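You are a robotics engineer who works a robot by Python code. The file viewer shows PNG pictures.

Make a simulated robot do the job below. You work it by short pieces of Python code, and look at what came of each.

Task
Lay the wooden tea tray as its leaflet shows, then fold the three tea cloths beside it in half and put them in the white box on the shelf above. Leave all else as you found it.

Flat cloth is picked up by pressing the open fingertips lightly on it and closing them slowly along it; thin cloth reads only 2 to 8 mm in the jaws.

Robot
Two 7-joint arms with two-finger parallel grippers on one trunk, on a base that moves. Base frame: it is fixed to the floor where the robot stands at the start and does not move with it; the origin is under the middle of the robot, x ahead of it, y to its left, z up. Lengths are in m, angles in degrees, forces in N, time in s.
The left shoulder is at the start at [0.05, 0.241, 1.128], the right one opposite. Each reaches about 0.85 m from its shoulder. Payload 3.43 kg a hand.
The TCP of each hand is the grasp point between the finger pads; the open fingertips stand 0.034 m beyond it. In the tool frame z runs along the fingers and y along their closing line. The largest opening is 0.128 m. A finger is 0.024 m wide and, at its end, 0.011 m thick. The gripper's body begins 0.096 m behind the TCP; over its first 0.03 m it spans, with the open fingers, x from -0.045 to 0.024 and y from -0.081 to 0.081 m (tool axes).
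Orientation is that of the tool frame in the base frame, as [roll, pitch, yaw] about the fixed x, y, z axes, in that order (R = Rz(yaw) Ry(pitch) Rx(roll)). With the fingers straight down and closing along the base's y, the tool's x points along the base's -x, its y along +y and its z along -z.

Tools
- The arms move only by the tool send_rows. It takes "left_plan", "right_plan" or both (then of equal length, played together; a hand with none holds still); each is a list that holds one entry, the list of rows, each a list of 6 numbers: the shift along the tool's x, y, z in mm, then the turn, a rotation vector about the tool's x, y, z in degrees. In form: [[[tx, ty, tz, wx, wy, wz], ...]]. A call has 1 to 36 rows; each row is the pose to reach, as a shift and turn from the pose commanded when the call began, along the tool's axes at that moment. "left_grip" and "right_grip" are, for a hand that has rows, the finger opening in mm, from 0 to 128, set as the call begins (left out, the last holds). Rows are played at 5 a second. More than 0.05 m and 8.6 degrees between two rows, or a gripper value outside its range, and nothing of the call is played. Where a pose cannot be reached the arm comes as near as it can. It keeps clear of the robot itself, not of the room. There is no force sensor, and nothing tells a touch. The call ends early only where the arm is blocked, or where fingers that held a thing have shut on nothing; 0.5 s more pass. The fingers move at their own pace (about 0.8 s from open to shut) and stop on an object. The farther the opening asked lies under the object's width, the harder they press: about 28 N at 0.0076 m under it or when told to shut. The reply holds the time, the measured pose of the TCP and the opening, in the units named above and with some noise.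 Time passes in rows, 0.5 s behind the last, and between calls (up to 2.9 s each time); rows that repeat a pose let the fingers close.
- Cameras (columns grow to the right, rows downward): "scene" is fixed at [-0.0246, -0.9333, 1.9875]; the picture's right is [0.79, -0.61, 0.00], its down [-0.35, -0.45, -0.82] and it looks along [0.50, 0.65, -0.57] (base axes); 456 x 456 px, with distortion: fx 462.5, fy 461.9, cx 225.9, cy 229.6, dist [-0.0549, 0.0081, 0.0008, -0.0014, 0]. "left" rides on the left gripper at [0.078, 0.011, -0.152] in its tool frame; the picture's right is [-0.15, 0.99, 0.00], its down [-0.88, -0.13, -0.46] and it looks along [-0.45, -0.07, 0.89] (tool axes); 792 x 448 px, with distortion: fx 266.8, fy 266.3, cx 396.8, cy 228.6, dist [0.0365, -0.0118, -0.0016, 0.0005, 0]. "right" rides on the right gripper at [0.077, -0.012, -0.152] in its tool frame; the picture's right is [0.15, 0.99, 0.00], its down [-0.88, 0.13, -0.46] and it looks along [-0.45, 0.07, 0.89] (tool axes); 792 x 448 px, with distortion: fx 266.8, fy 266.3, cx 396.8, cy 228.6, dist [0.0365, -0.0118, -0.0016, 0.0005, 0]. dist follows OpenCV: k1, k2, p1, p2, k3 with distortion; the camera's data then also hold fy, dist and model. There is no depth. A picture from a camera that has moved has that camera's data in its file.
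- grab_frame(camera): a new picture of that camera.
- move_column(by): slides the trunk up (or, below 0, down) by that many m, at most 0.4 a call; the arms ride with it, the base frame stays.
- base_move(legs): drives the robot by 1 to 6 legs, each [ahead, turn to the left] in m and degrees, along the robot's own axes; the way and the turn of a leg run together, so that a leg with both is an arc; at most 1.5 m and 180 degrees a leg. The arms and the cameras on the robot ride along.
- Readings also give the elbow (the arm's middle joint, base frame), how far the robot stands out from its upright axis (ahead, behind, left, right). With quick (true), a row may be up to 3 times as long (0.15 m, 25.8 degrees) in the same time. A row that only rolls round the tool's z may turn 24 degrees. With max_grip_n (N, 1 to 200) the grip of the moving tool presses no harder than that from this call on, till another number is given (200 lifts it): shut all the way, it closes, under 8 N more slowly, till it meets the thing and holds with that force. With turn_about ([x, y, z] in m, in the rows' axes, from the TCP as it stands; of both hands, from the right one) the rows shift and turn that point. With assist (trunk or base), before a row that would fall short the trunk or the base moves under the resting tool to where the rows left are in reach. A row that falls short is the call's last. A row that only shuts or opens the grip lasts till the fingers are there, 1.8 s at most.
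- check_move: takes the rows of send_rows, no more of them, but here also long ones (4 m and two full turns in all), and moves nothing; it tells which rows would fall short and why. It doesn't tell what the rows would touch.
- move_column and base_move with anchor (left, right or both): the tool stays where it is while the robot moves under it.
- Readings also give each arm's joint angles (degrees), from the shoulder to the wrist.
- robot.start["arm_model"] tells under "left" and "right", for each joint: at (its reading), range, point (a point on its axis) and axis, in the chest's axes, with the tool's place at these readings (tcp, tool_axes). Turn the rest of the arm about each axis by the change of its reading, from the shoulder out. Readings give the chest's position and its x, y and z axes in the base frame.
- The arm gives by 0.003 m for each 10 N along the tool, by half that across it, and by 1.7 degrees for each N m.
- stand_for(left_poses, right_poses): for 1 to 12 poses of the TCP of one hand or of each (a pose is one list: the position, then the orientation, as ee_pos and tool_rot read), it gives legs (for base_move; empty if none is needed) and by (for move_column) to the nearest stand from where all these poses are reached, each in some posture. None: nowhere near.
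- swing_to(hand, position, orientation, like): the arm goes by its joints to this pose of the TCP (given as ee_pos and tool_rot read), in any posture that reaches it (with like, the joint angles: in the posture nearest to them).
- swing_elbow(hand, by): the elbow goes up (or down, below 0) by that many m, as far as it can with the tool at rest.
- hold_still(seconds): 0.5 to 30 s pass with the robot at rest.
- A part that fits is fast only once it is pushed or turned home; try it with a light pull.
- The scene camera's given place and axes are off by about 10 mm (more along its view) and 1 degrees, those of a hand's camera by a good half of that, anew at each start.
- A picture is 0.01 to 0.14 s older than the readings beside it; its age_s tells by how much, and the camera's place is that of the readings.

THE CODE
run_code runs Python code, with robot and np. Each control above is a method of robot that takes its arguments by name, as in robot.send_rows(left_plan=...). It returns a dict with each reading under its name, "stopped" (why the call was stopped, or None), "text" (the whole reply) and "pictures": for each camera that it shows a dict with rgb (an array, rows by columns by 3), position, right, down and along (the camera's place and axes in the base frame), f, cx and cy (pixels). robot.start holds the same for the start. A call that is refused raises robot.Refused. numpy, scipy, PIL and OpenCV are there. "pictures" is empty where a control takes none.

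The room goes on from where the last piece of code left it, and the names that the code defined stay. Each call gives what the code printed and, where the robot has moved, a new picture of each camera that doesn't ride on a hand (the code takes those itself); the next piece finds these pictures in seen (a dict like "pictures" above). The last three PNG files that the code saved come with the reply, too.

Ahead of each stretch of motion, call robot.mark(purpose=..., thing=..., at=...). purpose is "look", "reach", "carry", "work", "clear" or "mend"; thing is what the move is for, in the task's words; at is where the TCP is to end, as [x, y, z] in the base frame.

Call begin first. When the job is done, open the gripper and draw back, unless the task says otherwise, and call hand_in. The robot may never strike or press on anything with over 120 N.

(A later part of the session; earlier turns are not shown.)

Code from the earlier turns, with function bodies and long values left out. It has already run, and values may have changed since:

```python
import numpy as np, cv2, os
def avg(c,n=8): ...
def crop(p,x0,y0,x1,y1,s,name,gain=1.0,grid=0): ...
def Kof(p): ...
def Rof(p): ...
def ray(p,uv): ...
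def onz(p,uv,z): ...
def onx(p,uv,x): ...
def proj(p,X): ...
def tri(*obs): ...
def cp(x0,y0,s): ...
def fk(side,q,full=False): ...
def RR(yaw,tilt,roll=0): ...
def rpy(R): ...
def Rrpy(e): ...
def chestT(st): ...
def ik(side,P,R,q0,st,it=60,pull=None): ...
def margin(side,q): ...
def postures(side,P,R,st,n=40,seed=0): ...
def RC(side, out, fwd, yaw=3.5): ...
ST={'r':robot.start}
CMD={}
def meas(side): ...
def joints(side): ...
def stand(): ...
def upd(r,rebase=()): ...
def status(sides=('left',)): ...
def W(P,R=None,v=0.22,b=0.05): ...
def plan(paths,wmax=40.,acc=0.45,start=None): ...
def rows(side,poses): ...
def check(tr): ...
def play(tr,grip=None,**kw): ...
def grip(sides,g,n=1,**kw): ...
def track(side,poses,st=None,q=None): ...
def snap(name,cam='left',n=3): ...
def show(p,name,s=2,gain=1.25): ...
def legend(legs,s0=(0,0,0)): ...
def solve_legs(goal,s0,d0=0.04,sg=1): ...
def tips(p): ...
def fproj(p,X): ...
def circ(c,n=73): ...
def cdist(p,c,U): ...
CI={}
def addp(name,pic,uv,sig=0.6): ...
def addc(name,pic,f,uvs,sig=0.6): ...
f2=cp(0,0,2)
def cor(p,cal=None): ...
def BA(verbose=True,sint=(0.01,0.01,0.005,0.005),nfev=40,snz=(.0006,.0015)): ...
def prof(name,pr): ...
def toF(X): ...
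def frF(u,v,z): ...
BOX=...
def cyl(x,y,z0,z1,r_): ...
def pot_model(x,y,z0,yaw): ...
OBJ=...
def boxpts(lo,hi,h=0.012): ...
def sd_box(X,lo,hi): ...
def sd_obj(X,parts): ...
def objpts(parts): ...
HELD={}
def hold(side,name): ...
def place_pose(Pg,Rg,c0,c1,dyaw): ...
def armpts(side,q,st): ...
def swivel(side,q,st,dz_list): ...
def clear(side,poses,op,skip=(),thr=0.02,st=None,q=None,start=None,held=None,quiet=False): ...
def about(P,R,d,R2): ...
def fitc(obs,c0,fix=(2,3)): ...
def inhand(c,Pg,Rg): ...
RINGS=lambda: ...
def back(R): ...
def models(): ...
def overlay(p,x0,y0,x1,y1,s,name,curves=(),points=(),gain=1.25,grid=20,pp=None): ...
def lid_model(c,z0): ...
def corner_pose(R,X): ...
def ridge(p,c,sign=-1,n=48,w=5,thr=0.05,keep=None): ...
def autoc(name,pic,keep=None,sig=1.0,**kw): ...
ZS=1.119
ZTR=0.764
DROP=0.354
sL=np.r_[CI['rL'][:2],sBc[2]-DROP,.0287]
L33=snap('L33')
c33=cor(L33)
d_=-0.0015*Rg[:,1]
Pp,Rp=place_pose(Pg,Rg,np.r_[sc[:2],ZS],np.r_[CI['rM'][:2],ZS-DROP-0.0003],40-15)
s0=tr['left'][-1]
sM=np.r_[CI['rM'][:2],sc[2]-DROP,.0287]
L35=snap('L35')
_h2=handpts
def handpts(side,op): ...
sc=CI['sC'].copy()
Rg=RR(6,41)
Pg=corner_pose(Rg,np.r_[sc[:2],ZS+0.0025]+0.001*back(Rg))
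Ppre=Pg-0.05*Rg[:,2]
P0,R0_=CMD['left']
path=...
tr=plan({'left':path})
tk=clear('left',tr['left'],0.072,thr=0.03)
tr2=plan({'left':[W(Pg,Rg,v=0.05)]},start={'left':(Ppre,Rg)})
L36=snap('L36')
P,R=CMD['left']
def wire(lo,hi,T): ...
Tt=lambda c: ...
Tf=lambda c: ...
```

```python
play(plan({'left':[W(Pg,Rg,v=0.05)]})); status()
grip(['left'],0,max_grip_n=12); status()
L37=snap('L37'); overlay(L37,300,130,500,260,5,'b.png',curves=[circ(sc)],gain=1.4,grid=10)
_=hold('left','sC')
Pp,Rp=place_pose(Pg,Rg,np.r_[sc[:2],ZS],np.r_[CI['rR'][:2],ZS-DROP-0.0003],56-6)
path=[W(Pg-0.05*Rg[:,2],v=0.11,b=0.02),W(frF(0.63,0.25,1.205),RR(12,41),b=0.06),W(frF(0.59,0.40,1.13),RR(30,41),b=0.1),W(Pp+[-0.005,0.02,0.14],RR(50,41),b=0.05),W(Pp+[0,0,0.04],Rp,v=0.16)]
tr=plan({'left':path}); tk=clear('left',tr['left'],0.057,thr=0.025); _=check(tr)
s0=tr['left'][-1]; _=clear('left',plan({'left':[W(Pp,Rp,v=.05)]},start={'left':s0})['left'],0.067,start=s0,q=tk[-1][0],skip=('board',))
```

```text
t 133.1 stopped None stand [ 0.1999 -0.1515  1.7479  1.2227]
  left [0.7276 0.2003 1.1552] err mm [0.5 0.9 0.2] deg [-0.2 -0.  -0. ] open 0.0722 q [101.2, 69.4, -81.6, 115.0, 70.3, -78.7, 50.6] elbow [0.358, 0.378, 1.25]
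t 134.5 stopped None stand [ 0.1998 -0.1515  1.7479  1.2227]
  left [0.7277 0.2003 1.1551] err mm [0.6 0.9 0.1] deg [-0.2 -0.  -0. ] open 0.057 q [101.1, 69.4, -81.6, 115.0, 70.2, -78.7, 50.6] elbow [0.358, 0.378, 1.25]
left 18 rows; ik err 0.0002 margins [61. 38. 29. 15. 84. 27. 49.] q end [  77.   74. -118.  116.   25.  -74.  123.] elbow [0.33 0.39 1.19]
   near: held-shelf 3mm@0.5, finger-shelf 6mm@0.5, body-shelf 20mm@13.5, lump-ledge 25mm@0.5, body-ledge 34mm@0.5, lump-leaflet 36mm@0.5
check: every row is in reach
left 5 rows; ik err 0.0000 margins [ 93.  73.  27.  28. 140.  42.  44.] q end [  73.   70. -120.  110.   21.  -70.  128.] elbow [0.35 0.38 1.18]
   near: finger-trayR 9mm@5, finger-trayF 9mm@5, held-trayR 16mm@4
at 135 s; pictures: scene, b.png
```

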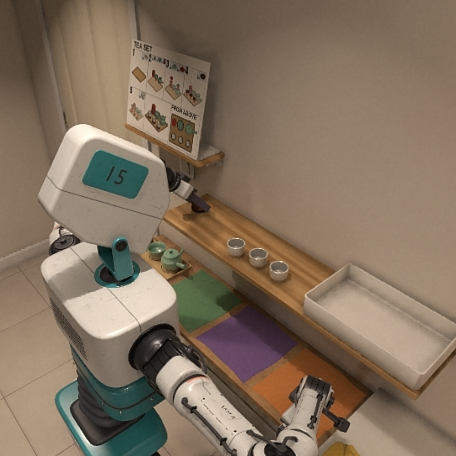

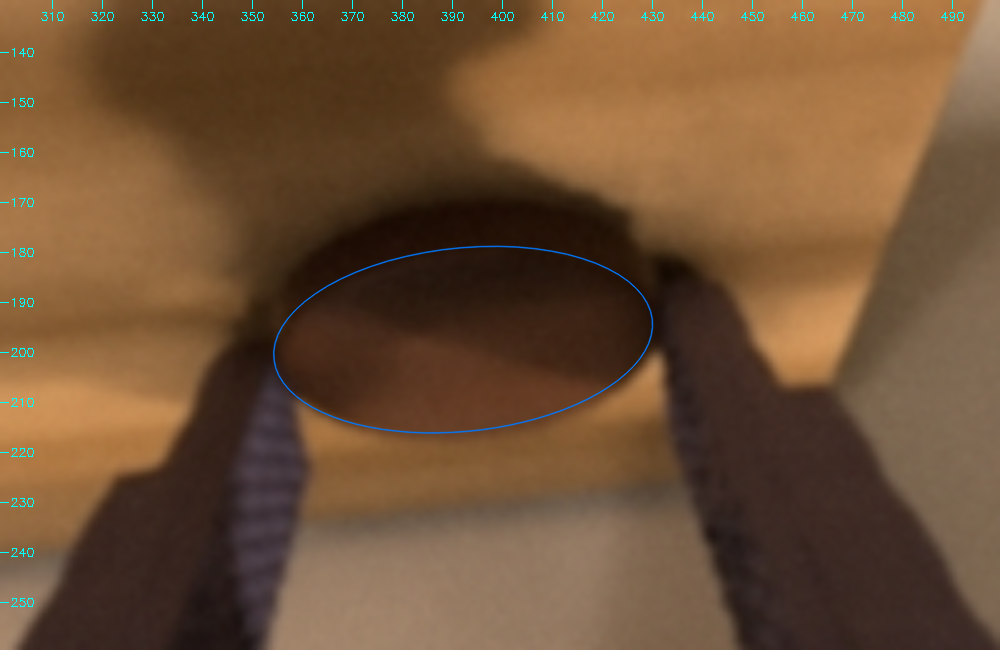

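```python
path=[W(Pg-0.05*Rg[:,2],v=0.11,b=0.02),W(frF(0.63,0.25,1.205),RR(12,41),b=0.06),W(frF(0.59,0.41,1.13),RR(25,41),b=0.1),W(frF(0.59,0.36,0.92),RR(42,41),b=0.05),W(Pp+[0,0,0.04],Rp,v=0.16)]
tr=plan({'left':path}); tk=clear('left',tr['left'],0.057,thr=0.025); _=check(tr)
robot.mark(purpose='carry',thing='saucer',at=Pp.tolist())
play(tr); status()
L38=snap('L38'); overlay(L38,200,60,600,320,3.6,'a.png',curves=RINGS()+[inhand(sc,Pg,Rg),circ(sL),circ(sM)],gain=1.2)
```

```text
left 18 rows; ik err 0.0001 margins [61. 35. 20. 17. 84. 27. 47.] q end [  85.   73. -127.  116.   26.  -72.  125.] elbow [0.34 0.39 1.2 ]
   near: held-shelf 3mm@0.5, finger-shelf 6mm@0.5, lump-ledge 25mm@0.5, body-ledge 34mm@0.5, lump-leaflet 36mm@0.5
check: every row is in reach
t 138.6 stopped None stand [ 0.1998 -0.1515  1.7536  1.2218]
  left [0.5946 0.3456 0.8411] err mm [0.4 0.4 0.4] deg [-0.2  0.2 -0. ] open 0.0568 q [80.2, 74.1, -120.8, 116.0, 25.5, -73.0, 122.8] elbow [0.332, 0.387, 1.194]
at 139 s; pictures: scene, a.png
```

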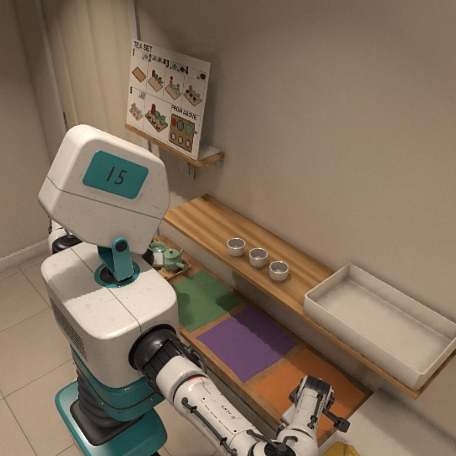

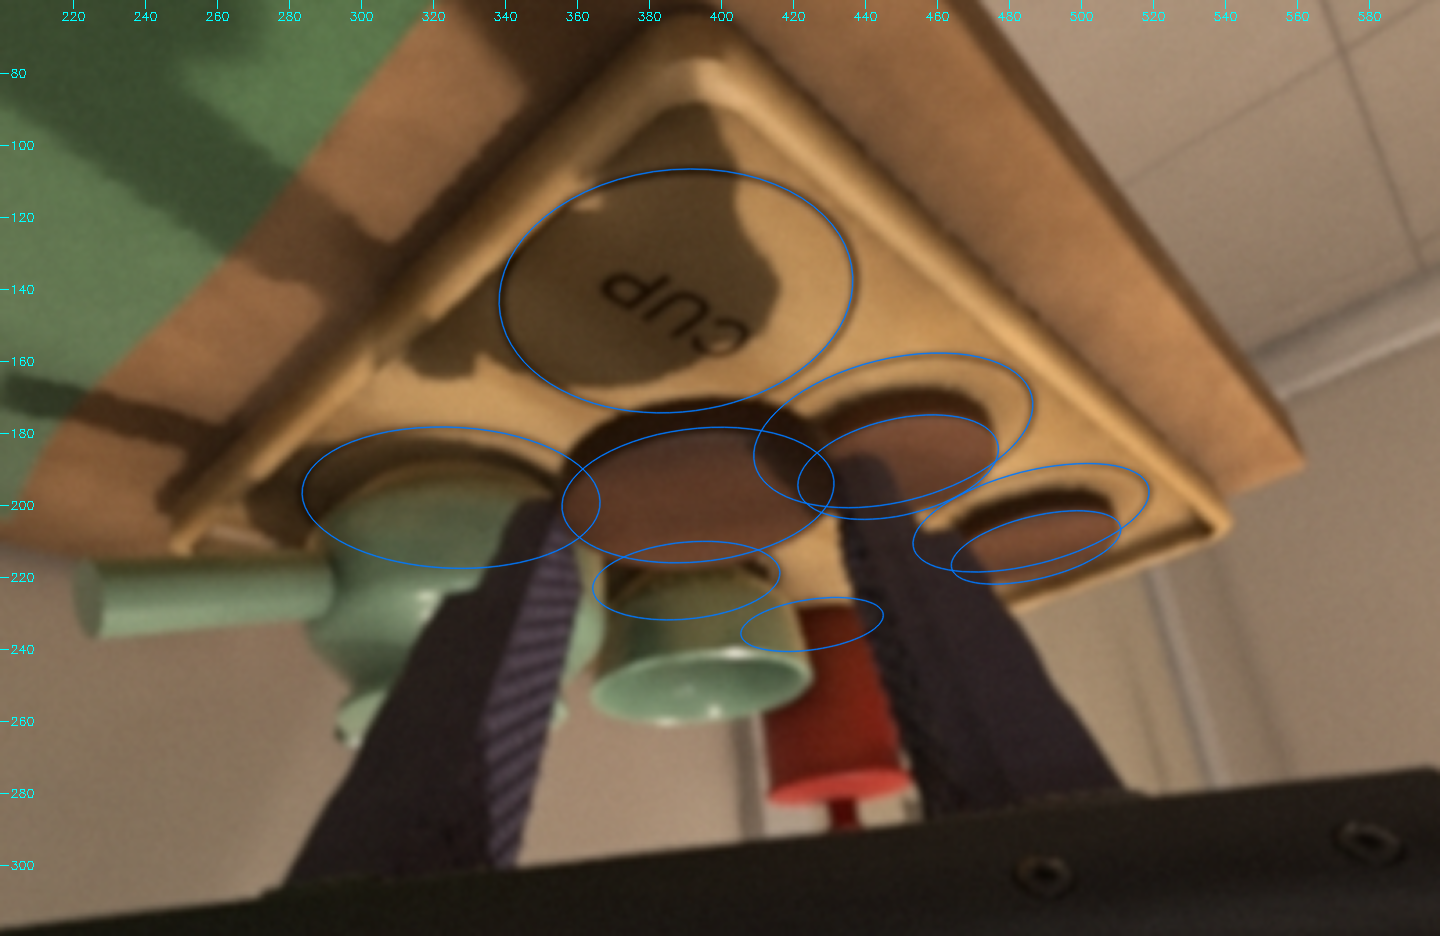

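```python
Pp=Pp+0.0007*Rp[:,1]
play(plan({'left':[W(Pp,Rp,v=0.05)]})); status()
robot.mark(purpose='clear',thing='saucer',at=Pp.tolist())
grip(['left'],69); status(); HELD.pop('left')
sR=np.r_[CI['rR'][:2]+0.0007*Rp[:2,1],sc[2]-DROP,.0287]; OBJ['sR']=[cyl(*sR[:2],ZTR,sR[2],.029)]
L39=snap('L39'); overlay(L39,290,110,530,260,5,'a.png',curves=RINGS()+[circ(sM),circ(sL),circ(sR)],gain=1.3,grid=10)
def cup_grasp(k,yaw):
    c=CI[k].copy(); R=RR(yaw,30); P=np.r_[c[:2],1.150]-0.018*R[:,2]; return c,P,R,P-0.055*R[:,2]
cc,Pg,Rg,Ppre=cup_grasp('cup1',-22)
P0,R0_=CMD['left']
path=[W(P0+0.005*back(R0_)+[0,0,0.05],v=0.1,b=0.02),W(frF(0.59,0.37,0.95),RR(35,38),b=0.06),W(frF(0.59,0.37,1.22),RR(15,32),b=0.1),W(frF(0.62,-0.04,1.245),RR(-15,30),b=0.06),W(Ppre,Rg,v=0.15)]
tr=plan({'left':path}); tk=clear('left',tr['left'],0.069,thr=0.025); _=check(tr)
tr2=plan({'left':[W(Pg,Rg,v=0.07)]},start={'left':(Ppre,Rg)}); _=clear('left',tr2['left'],0.072,start=(Ppre,Rg),q=tk[-1][0],thr=.025)
```

```text
t 140.0 stopped None stand [ 0.1998 -0.1515  1.7479  1.2219]
  left [0.5937 0.3462 0.8009] err mm [0.1 0.7 0.2] deg [-0.2  0.1  0. ] open 0.0568 q [74.3, 69.7, -121.4, 110.4, 21.9, -69.8, 128.1] elbow [0.35, 0.379, 1.178]
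t 140.7 stopped None stand [ 0.1998 -0.1515  1.7479  1.2219]
  left [0.5937 0.3462 0.8009] err mm [0.1 0.7 0.2] deg [-0.2  0.1  0. ] open 0.0689 q [74.3, 69.8, -121.4, 110.4, 21.9, -69.8, 128.1] elbow [0.35, 0.379, 1.178]
left 24 rows; ik err 0.0002 margins [58. 37. 26. 18. 67. 12. 44.] q end [108.  35. -71. 113.  90. -94.  56.] elbow [0.49 0.26 1.31]
   near: finger-sR 6mm@0.5, finger-trayF 10mm@0.5, finger-trayR 11mm@0.5, finger-board 12mm@0.5, finger-pot 25mm@0.5
check: every row is in reach
left 5 rows; ik err 0.0001 margins [ 63.  57.  71.  31.  74.  22. 116.] q end [103.  34. -76. 113.  83. -89.  56.] elbow [0.5  0.26 1.29]
   near: finger-cup2 6mm@5, finger-cup1 9mm@5, finger-shelf 11mm@5
at 141 s; pictures: scene, a.png
```

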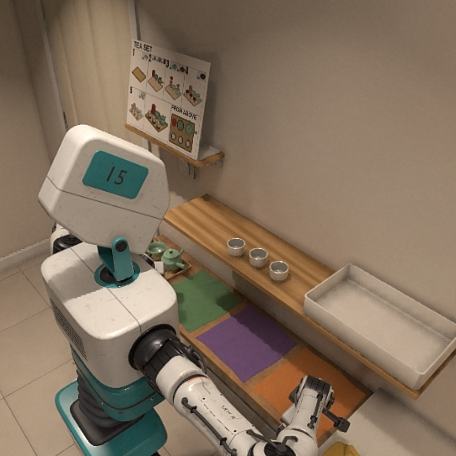

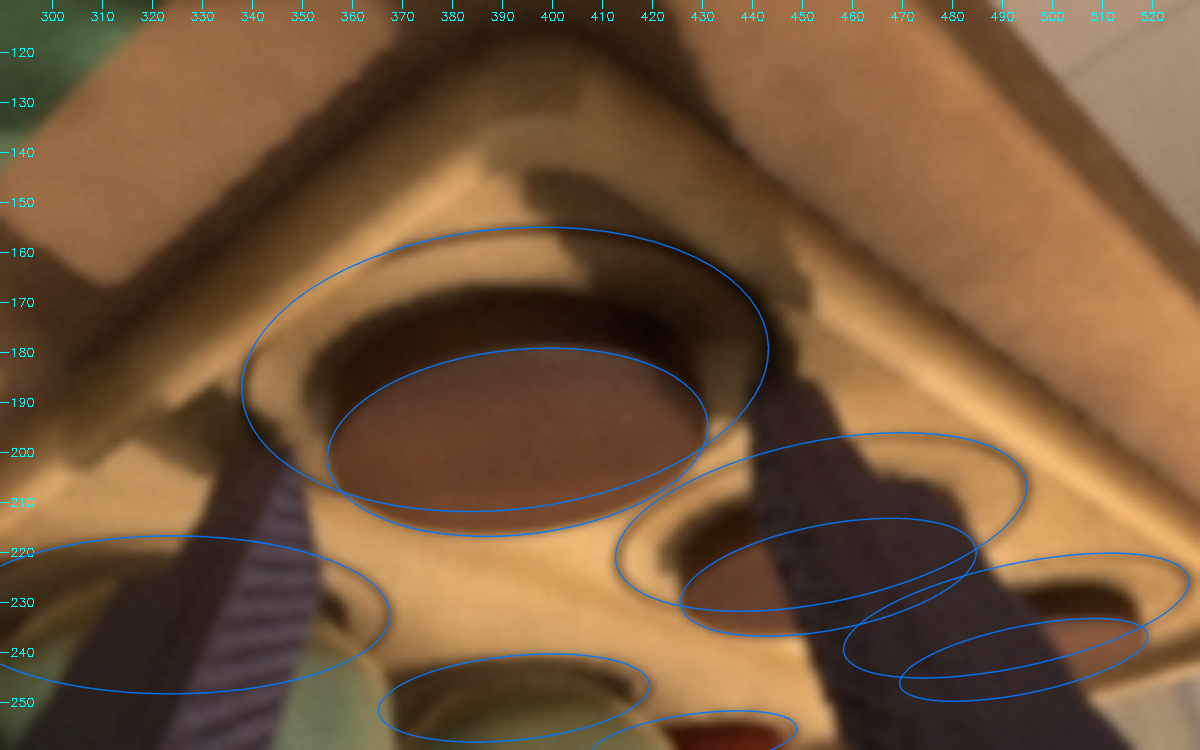

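```python
def gap(P,R,op,names):
    X=handpts('left',op)['finger'][0]@R.T+P; return {n:round(1000*sd_obj(X,OBJ[n]).min()) for n in names}
for yw in(-50,-40,-30,-20,-10,0,10,20,30,40):
    _,P,R,_2=cup_grasp('cup1',yw); _,P2,R2,_2=cup_grasp('cup2',yw); print(yw,gap(P,R,.071,['cup2']),gap(P2,R2,.071,['cup3']))
cc,Pg,Rg,Ppre=cup_grasp('cup1',-38)
path=[W(P0+0.005*back(R0_)+[0,0,0.05],v=0.1,b=0.02),W(frF(0.59,0.37,0.95),RR(35,38),b=0.06),W(frF(0.59,0.37,1.22),RR(15,32),b=0.1),W(frF(0.62,-0.03,1.245),RR(-28,30),b=0.06),W(Ppre,Rg,v=0.15)]
tr=plan({'left':path}); tk=clear('left',tr['left'],0.069,thr=0.025); _=check(tr)
```

```text
-50 {'cup2': 26} {'cup3': 20}
-40 {'cup2': 19} {'cup3': 13}
-30 {'cup2': 11} {'cup3': 7}
-20 {'cup2': 5} {'cup3': 4}
-10 {'cup2': 3} {'cup3': 5}
0 {'cup2': 4} {'cup3': 7}
10 {'cup2': 6} {'cup3': 2}
20 {'cup2': 1} {'cup3': 0}
30 {'cup2': 0} {'cup3': 0}
40 {'cup2': 0} {'cup3': 4}
left 24 rows; ik err 0.0002 margins [59. 37. 26. 18. 63. 14. 44.] q end [106.  40. -70. 111.  96. -88.  35.] elbow [0.47 0.28 1.3 ]
   near: finger-sR 6mm@0.5, finger-trayF 10mm@0.5, finger-trayR 11mm@0.5, finger-board 12mm@0.5, finger-pot 25mm@0.5
check: every row is in reach
at 141 s; pictures: scene
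```

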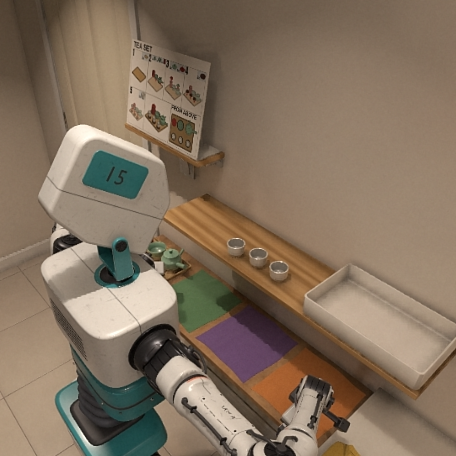

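```python
robot.mark(purpose='reach',thing='cup',at=Pg.tolist())
play(tr); status()
L40=snap('L40'); overlay(L40,200,90,500,300,4.5,'a.png',curves=[circ(CI[k]) for k in('cup1','cup2','cup3')],gain=1.2,grid=10)
```

```text
t 146.0 stopped None stand [ 0.1998 -0.1514  1.7536  1.2228]
  left [ 0.6508 -0.0505  1.213 ] err mm [ 0.4  0.8 -0.2] deg [ 0.3 -0.1  0.1] open 0.0689 q [105.6, 40.1, -70.2, 111.4, 95.3, -88.3, 35.0] elbow [0.475, 0.283, 1.296]
at 146 s; pictures: scene, a.png
```

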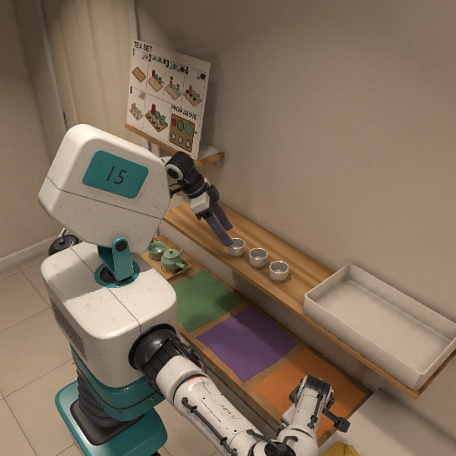

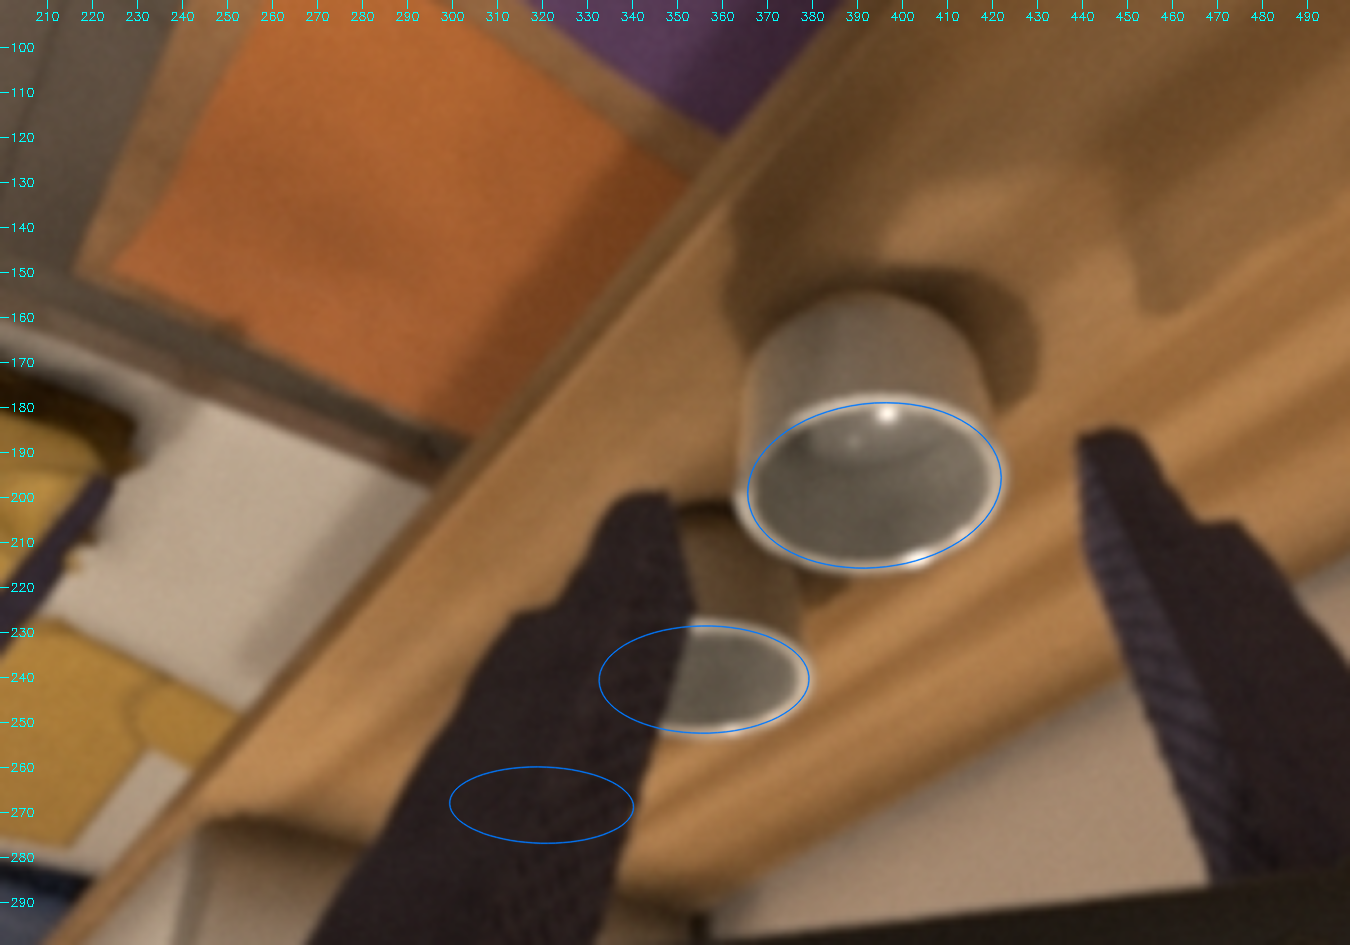

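```python
d_=-0.001*Rg[:,1]; Pg=Pg+d_; cc[:3]+=d_
play(plan({'left':[W(Pg,Rg,v=0.07)]}),72); status()
grip(['left'],0,max_grip_n=12); status()
_=hold('left','cup1')
CDROP=0.345
Pp,Rp=place_pose(Pg,Rg,np.r_[cc[:2],ZS],np.r_[sL[:2],ZS-CDROP],38+30)
path=[W(Pg+[-0.004,0.003,0.055],v=0.13,b=0.025),W(frF(0.61,0.12,1.235),RR(-8,30),b=0.08),W(frF(0.60,0.43,1.18),RR(18,30),b=0.12),W(Pp+[0,0,0.15],Rp,b=0.05),W(Pp+[0,0,0.045],Rp,v=0.18)]
tr=plan({'left':path}); tk=clear('left',tr['left'],0.055,thr=0.025); _=check(tr)
s0=tr['left'][-1]; _=clear('left',plan({'left':[W(Pp,Rp,v=.05)]},start={'left':s0})['left'],0.07,start=s0,q=tk[-1][0],skip=('board',))
if 0.05<ST['r']['left_opening']<0.058:
    robot.mark(purpose='carry',thing='cup',at=Pp.tolist())
    play(tr); status()
    L41=snap('L41'); overlay(L41,200,60,520,290,4.5,'a.png',curves=RINGS()+[inhand(cc,Pg,Rg),circ(sL),circ(sM),circ(sR)],gain=1.2)
```

```text
t 147.3 stopped None stand [ 0.1999 -0.1515  1.7479  1.2228]
  left [ 0.6724 -0.0686  1.166 ] err mm [1.  0.4 0.4] deg [ 0.3 -0.1  0.1] open 0.0717 q [100.3, 37.7, -73.8, 111.1, 88.4, -83.6, 35.6] elbow [0.489, 0.273, 1.274]
t 148.8 stopped None stand [ 0.1998 -0.1516  1.7479  1.2228]
  left [ 0.6718 -0.0683  1.1659] err mm [0.4 0.7 0.3] deg [0.1 0.  0.1] open 0.0525 q [100.2, 37.9, -73.7, 111.3, 88.5, -83.6, 35.7] elbow [0.488, 0.274, 1.2739]
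left 24 rows; ik err 0.0000 margins [ 61.  43.  35.  23.  66.  14. 129.] q end [  82.   94. -112.   86.   75.  -33.   32.] elbow [0.23 0.4  1.22]
   near: held-shelf 4mm@0.5, finger-shelf 15mm@0.5, finger-cup2 18mm@0.5
check: every row is in reach
left 6 rows; ik err 0.0000 margins [ 88.  53.  30.  58.  89.  82. 136.] q end [  78.   89. -117.   81.   75.  -24.   36.] elbow [0.25 0.4  1.21]
   near: held-sL -1mm@6, finger-trayL 12mm@6, finger-sL 12mm@6, held-trayL 18mm@6
t 154.0 stopped None stand [ 0.1998 -0.1514  1.7479  1.2239]
  left [0.5832 0.5287 0.8659] err mm [-0.4  0.   0.3] deg [ 0.2 -0.1  0.1] open 0.0525 q [82.1, 94.3, -111.8, 86.2, 74.9, -32.9, 32.0] elbow [0.227, 0.401, 1.217]
at 154 s; pictures: scene, a.png
```

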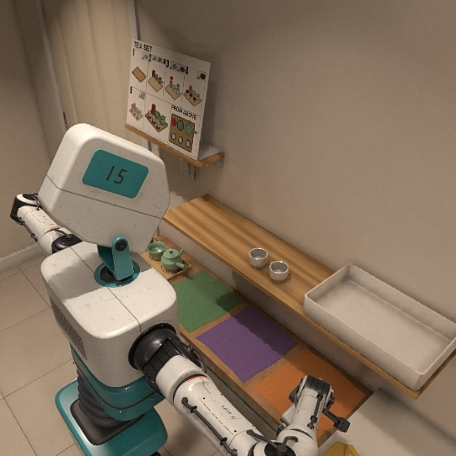

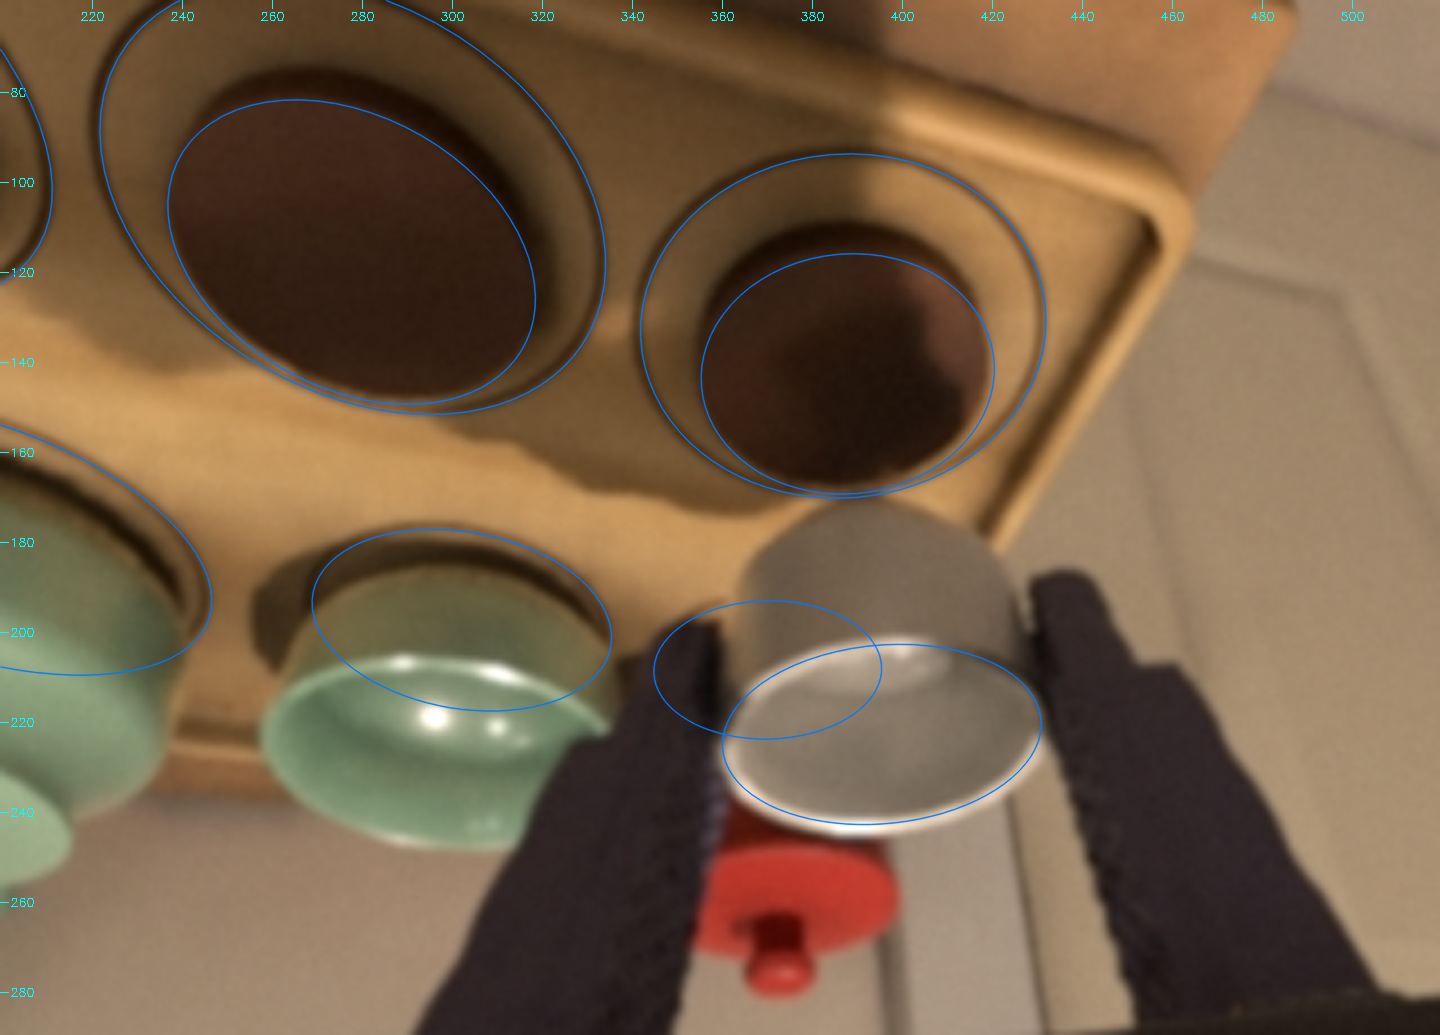

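```python
d_=0.0012*back(Rp)-0.0008*Rp[:,1]; Pp=Pp+d_
play(plan({'left':[W(Pp,Rp,v=0.05)]})); status()
robot.mark(purpose='clear',thing='cup',at=Pp.tolist())
grip(['left'],70); status(); HELD.pop('left')
cL=np.r_[sL[:2]+d_[:2],cc[2]-CDROP,cc[3]]; OBJ['cL']=[cyl(*cL[:2],0.774,cL[2],.0275)]
L42=snap('L42'); overlay(L42,290,110,530,260,5,'b.png',curves=RINGS()+[circ(cL)],gain=1.3,grid=10)
cc,Pg,Rg,Ppre=cup_grasp('cup2',-42)
P0,R0_=CMD['left']
path=[W(P0+0.008*back(R0_)+[0,0,0.06],v=0.1,b=0.02),W(frF(0.60,0.45,1.0),RR(20,30),b=0.06),W(frF(0.60,0.35,1.225),RR(5,30),b=0.1),W(frF(0.63,-0.10,1.245),RR(-33,30),b=0.06),W(Ppre,Rg,v=0.15)]
tr=plan({'left':path}); tk=clear('left',tr['left'],0.07,thr=0.025); _=check(tr)
tr2=plan({'left':[W(Pg,Rg,v=0.07)]},start={'left':(Ppre,Rg)}); _=clear('left',tr2['left'],0.07,start=(Ppre,Rg),q=tk[-1][0],thr=.025)
```

```text
t 155.4 stopped None stand [ 0.1998 -0.1517  1.7479  1.2239]
  left [0.583  0.5276 0.8217] err mm [0.1 0.2 1.1] deg [ 0.2 -0.2  0.1] open 0.0525 q [76.8, 89.2, -115.8, 81.6, 73.5, -24.2, 37.2] elbow [0.253, 0.401, 1.21]
t 156.4 stopped None stand [ 0.1998 -0.1514  1.7479  1.2239]
  left [0.5829 0.5278 0.8205] err mm [-0.   0.4 -0.1] deg [-0.1  0.  -0. ] open 0.0706 q [76.8, 89.0, -115.8, 81.2, 74.9, -24.4, 35.9] elbow [0.254, 0.401, 1.21]
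left 26 rows; ik err 0.0002 margins [ 62.  40.  32.  25.  64.  14. 129.] q end [104.  26. -70. 102.  91. -88.  35.] elbow [0.52 0.22 1.3 ]
   near: finger-cL 8mm@1.5, finger-sL 16mm@0.5, finger-trayL 16mm@0.5, finger-sM 24mm@0.5
check: every row is in reach
left 5 rows; ik err 0.0001 margins [ 66.  47.  73.  42.  73.  28. 137.] q end [ 99.  24. -74. 101.  85. -83.  35.] elbow [0.53 0.21 1.28]
   near: finger-cup2 8mm@5, finger-shelf 11mm@5, finger-cup3 14mm@5
at 156 s; pictures: scene, b.png
```

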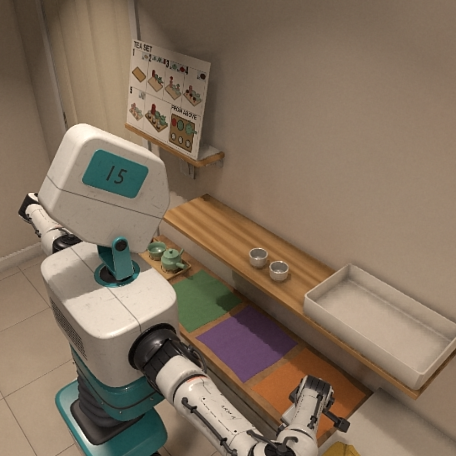

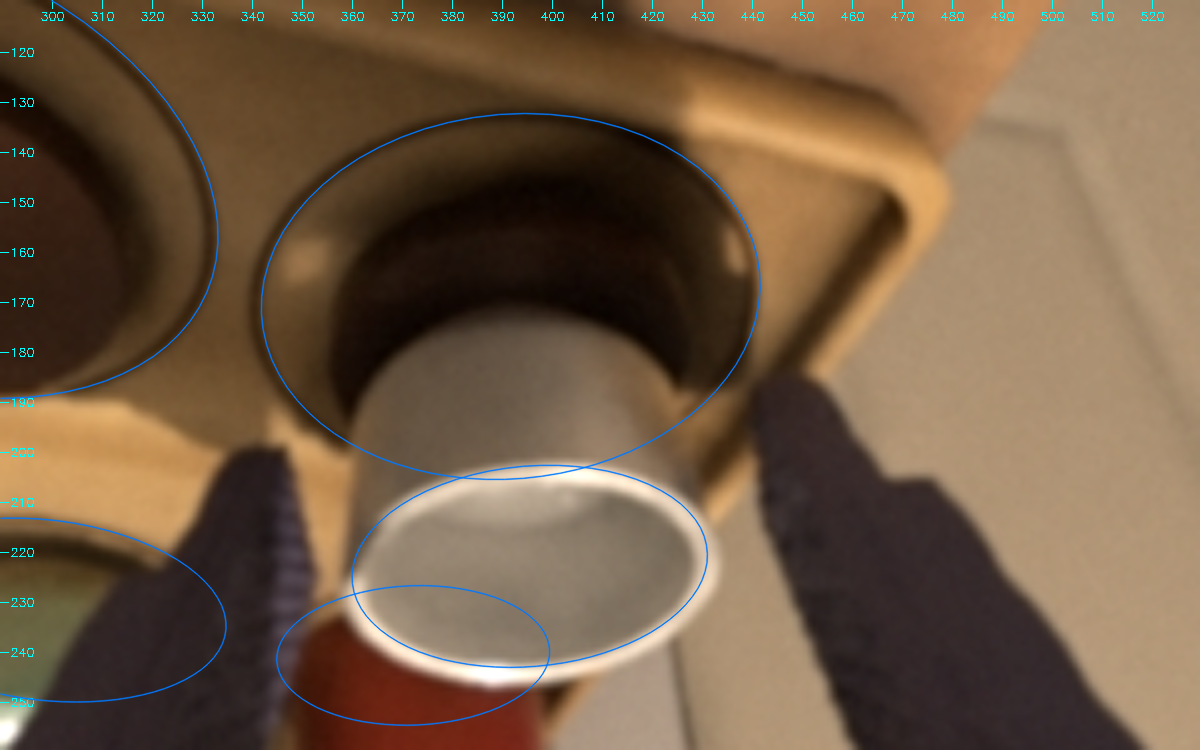

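```python
CDROP=0.3442
robot.mark(purpose='reach',thing='cup',at=Pg.tolist())
play(tr); status()
L43=snap('L43'); overlay(L43,280,120,480,280,5.5,'a.png',curves=[circ(CI[k]) for k in('cup2','cup3')],gain=1.2,grid=10)
```

```text
t 162.1 stopped None stand [ 0.1999 -0.1516  1.7479  1.2226]
  left [ 0.671  -0.1271  1.2133] err mm [0.4 0.4 0.1] deg [ 0.1  0.1 -0.1] open 0.0706 q [105.3, 26.6, -71.7, 101.5, 92.1, -86.5, 34.2] elbow [0.513, 0.221, 1.304]
at 162 s; pictures: scene, a.png
```

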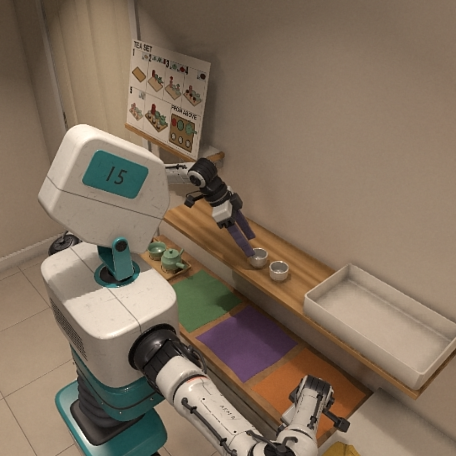

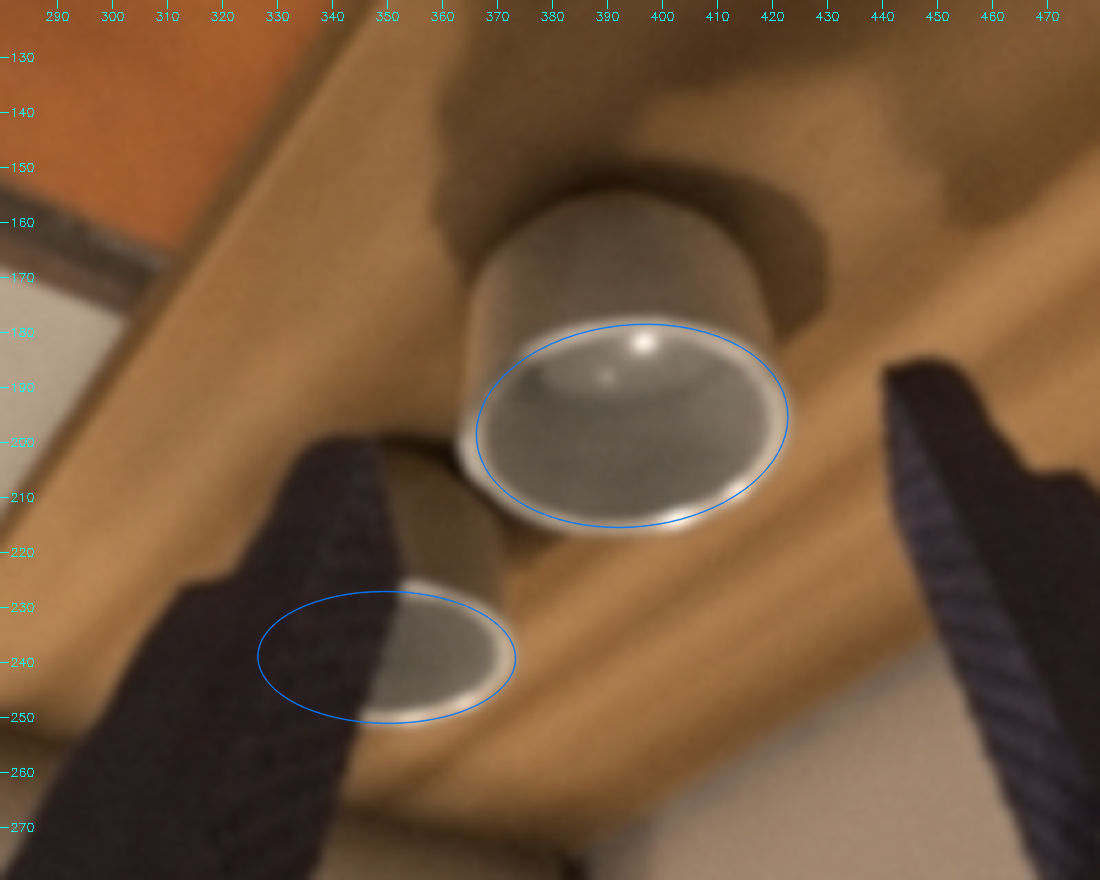

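```python
d_=-0.001*Rg[:,1]; Pg=Pg+d_; cc[:3]+=d_
play(plan({'left':[W(Pg,Rg,v=0.07)]})); status()
grip(['left'],0,max_grip_n=12); status()
_=hold('left','cup2')
Pp,Rp=place_pose(Pg,Rg,np.r_[cc[:2],ZS],np.r_[sM[:2],ZS-CDROP],42+38)
path=[W(Pg+[-0.004,0.003,0.055],v=0.13,b=0.025),W(frF(0.62,0.08,1.235),RR(-10,30),b=0.08),W(frF(0.60,0.41,1.18),RR(22,30),b=0.12),W(Pp+[-0.005,0.005,0.15],Rp,b=0.05),W(Pp+[0,0,0.05],Rp,v=0.18)]
tr=plan({'left':path}); tk=clear('left',tr['left'],0.055,thr=0.025); _=check(tr)
s0=tr['left'][-1]; _=clear('left',plan({'left':[W(Pp,Rp,v=.05)]},start={'left':s0})['left'],0.07,start=s0,q=tk[-1][0],skip=('board',))
if 0.05<ST['r']['left_opening']<0.058:
    robot.mark(purpose='carry',thing='cup',at=Pp.tolist())
    play(tr); status()
    L44=snap('L44'); overlay(L44,220,40,560,290,4.3,'a.png',curves=RINGS()+[inhand(cc,Pg,Rg),circ(cL),circ(sM),circ(sR)],gain=1.2)
```

```text
t 163.3 stopped None stand [ 0.2    -0.1515  1.7479  1.2226]
  left [ 0.6909 -0.1461  1.1657] err mm [0.6 0.5 0.1] deg [ 0.   0.1 -0.1] open 0.0706 q [100.3, 24.1, -75.2, 100.4, 86.2, -82.0, 34.4] elbow [0.524, 0.209, 1.28]
t 165.0 stopped None stand [ 0.1998 -0.1515  1.7479  1.2226]
  left [ 0.6909 -0.1461  1.1659] err mm [0.6 0.5 0.3] deg [ 0.   0.1 -0.1] open 0.053 q [100.3, 24.1, -75.1, 100.5, 86.2, -82.0, 34.4] elbow [0.524, 0.209, 1.28]
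left 25 rows; ik err 0.0001 margins [ 61.  44.  39.  23.  67.  14. 103.] q end [  80.   93. -108.  105.   51.  -47.   69.] elbow [0.23 0.4  1.22]
   near: held-shelf 4mm@0.5, finger-shelf 15mm@0.5, finger-cup3 17mm@0.5
check: every row is in reach
left 6 rows; ik err 0.0001 margins [ 90.  54.  34.  39. 113.  69.  95.] q end [  75.   88. -113.  100.   44.  -40.   77.] elbow [0.26 0.4  1.21]
   near: held-sM 0mm@6, finger-cL 13mm@4, finger-sM 13mm@6
t 170.4 stopped None stand [ 0.1999 -0.1515  1.7479  1.2219]
  left [0.5893 0.4395 0.8709] err mm [-0.4 -0.  -0.5] deg [0.1 0.1 0. ] open 0.053 q [76.8, 93.3, -105.3, 105.2, 51.0, -46.7, 68.7] elbow [0.233, 0.401, 1.216]
at 170 s; pictures: scene, a.png
```

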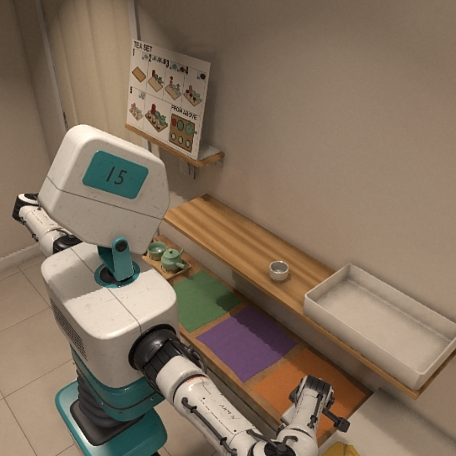

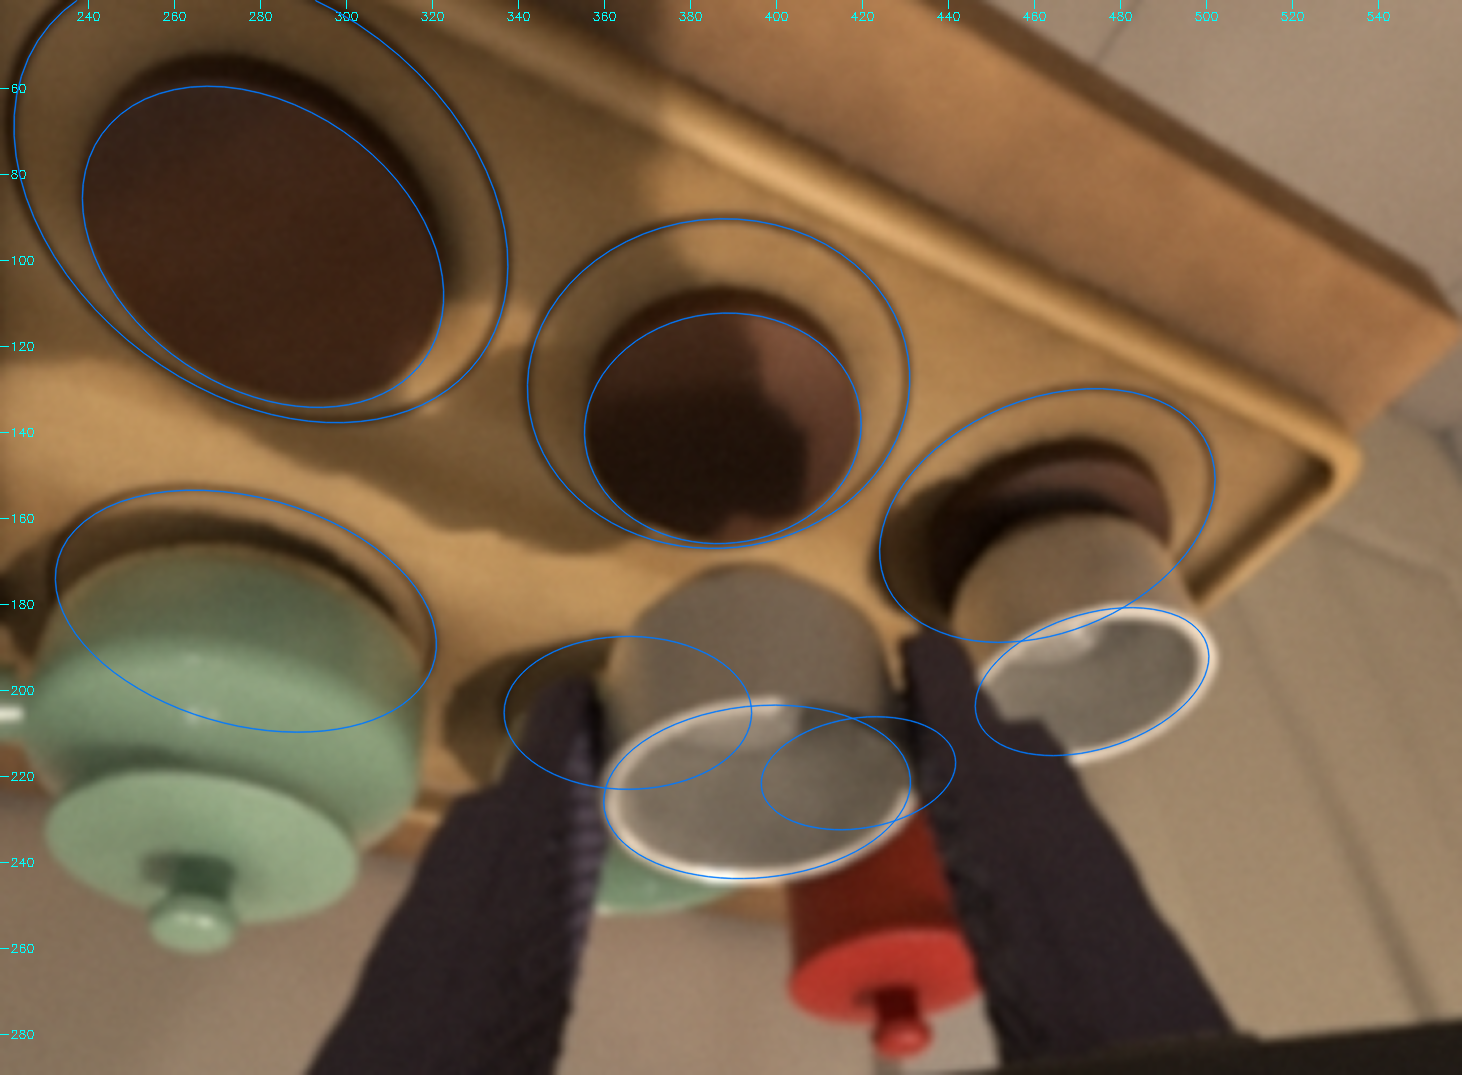

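```python
play(plan({'left':[W(Pp,Rp,v=0.05)]})); status()
robot.mark(purpose='clear',thing='cup',at=Pp.tolist())
grip(['left'],70); status(); HELD.pop('left')
cM=np.r_[sM[:2],cc[2]-CDROP,cc[3]]; OBJ['cM']=[cyl(*cM[:2],0.774,cM[2],.0275)]
L45=snap('L45'); overlay(L45,290,110,530,260,5,'b.png',curves=RINGS()+[circ(cL),circ(cM)],gain=1.3,grid=10)
cc,Pg,Rg,Ppre=cup_grasp('cup3',-22)
P0,R0_=CMD['left']
path=[W(P0+0.008*back(R0_)+[0,0,0.06],v=0.1,b=0.02),W(frF(0.595,0.41,1.0),RR(28,30),b=0.06),W(frF(0.60,0.35,1.225),RR(12,30),b=0.1),W(frF(0.63,-0.19,1.245),RR(-18,30),b=0.06),W(Ppre,Rg,v=0.15)]
tr=plan({'left':path}); tk=clear('left',tr['left'],0.07,thr=0.025); _=check(tr)
robot.mark(purpose='reach',thing='cup',at=Pg.tolist())
play(tr); status()
L46=snap('L46'); overlay(L46,280,120,480,280,5.5,'a.png',curves=[circ(CI[k]) for k in('cup3',)],gain=1.2,grid=10); show(L46,'c.png')
```

```text
t 172.0 stopped None stand [ 0.1996 -0.1517  1.7536  1.222 ]
  left [0.5891 0.4397 0.8218] err mm [-0.6  0.2  0.4] deg [0.1 0.1 0.1] open 0.053 q [71.5, 88.1, -108.8, 99.9, 44.4, -39.9, 77.3] elbow [0.259, 0.401, 1.207]
t 172.7 stopped None stand [ 0.1998 -0.1515  1.7479  1.2219]
  left [0.5891 0.4395 0.8216] err mm [-0.6 -0.   0.2] deg [0.1 0.1 0.1] open 0.07 q [71.5, 88.1, -108.8, 100.0, 44.3, -40.0, 77.3] elbow [0.259, 0.401, 1.207]
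left 27 rows; ik err 0.0000 margins [62. 28. 39. 22. 70.  8. 96.] q end [106.   5. -71.  90.  79. -96.  61.] elbow [0.54 0.11 1.31]
   near: finger-cM 8mm@1.5, finger-cL 13mm@0.5, finger-sM 17mm@0.5
check: every row is in reach
t 178.5 stopped None stand [ 0.1998 -0.1516  1.7479  1.222 ]
  left [ 0.6699 -0.2196  1.2134] err mm [0.4 0.1 0.2] deg [0.2 0.1 0.1] open 0.07 q [109.7, 5.4, -75.5, 90.0, 83.2, -92.4, 61.8] elbow [0.533, 0.11, 1.331]
at 178 s; pictures: scene, b.png, a.png, c.png
```

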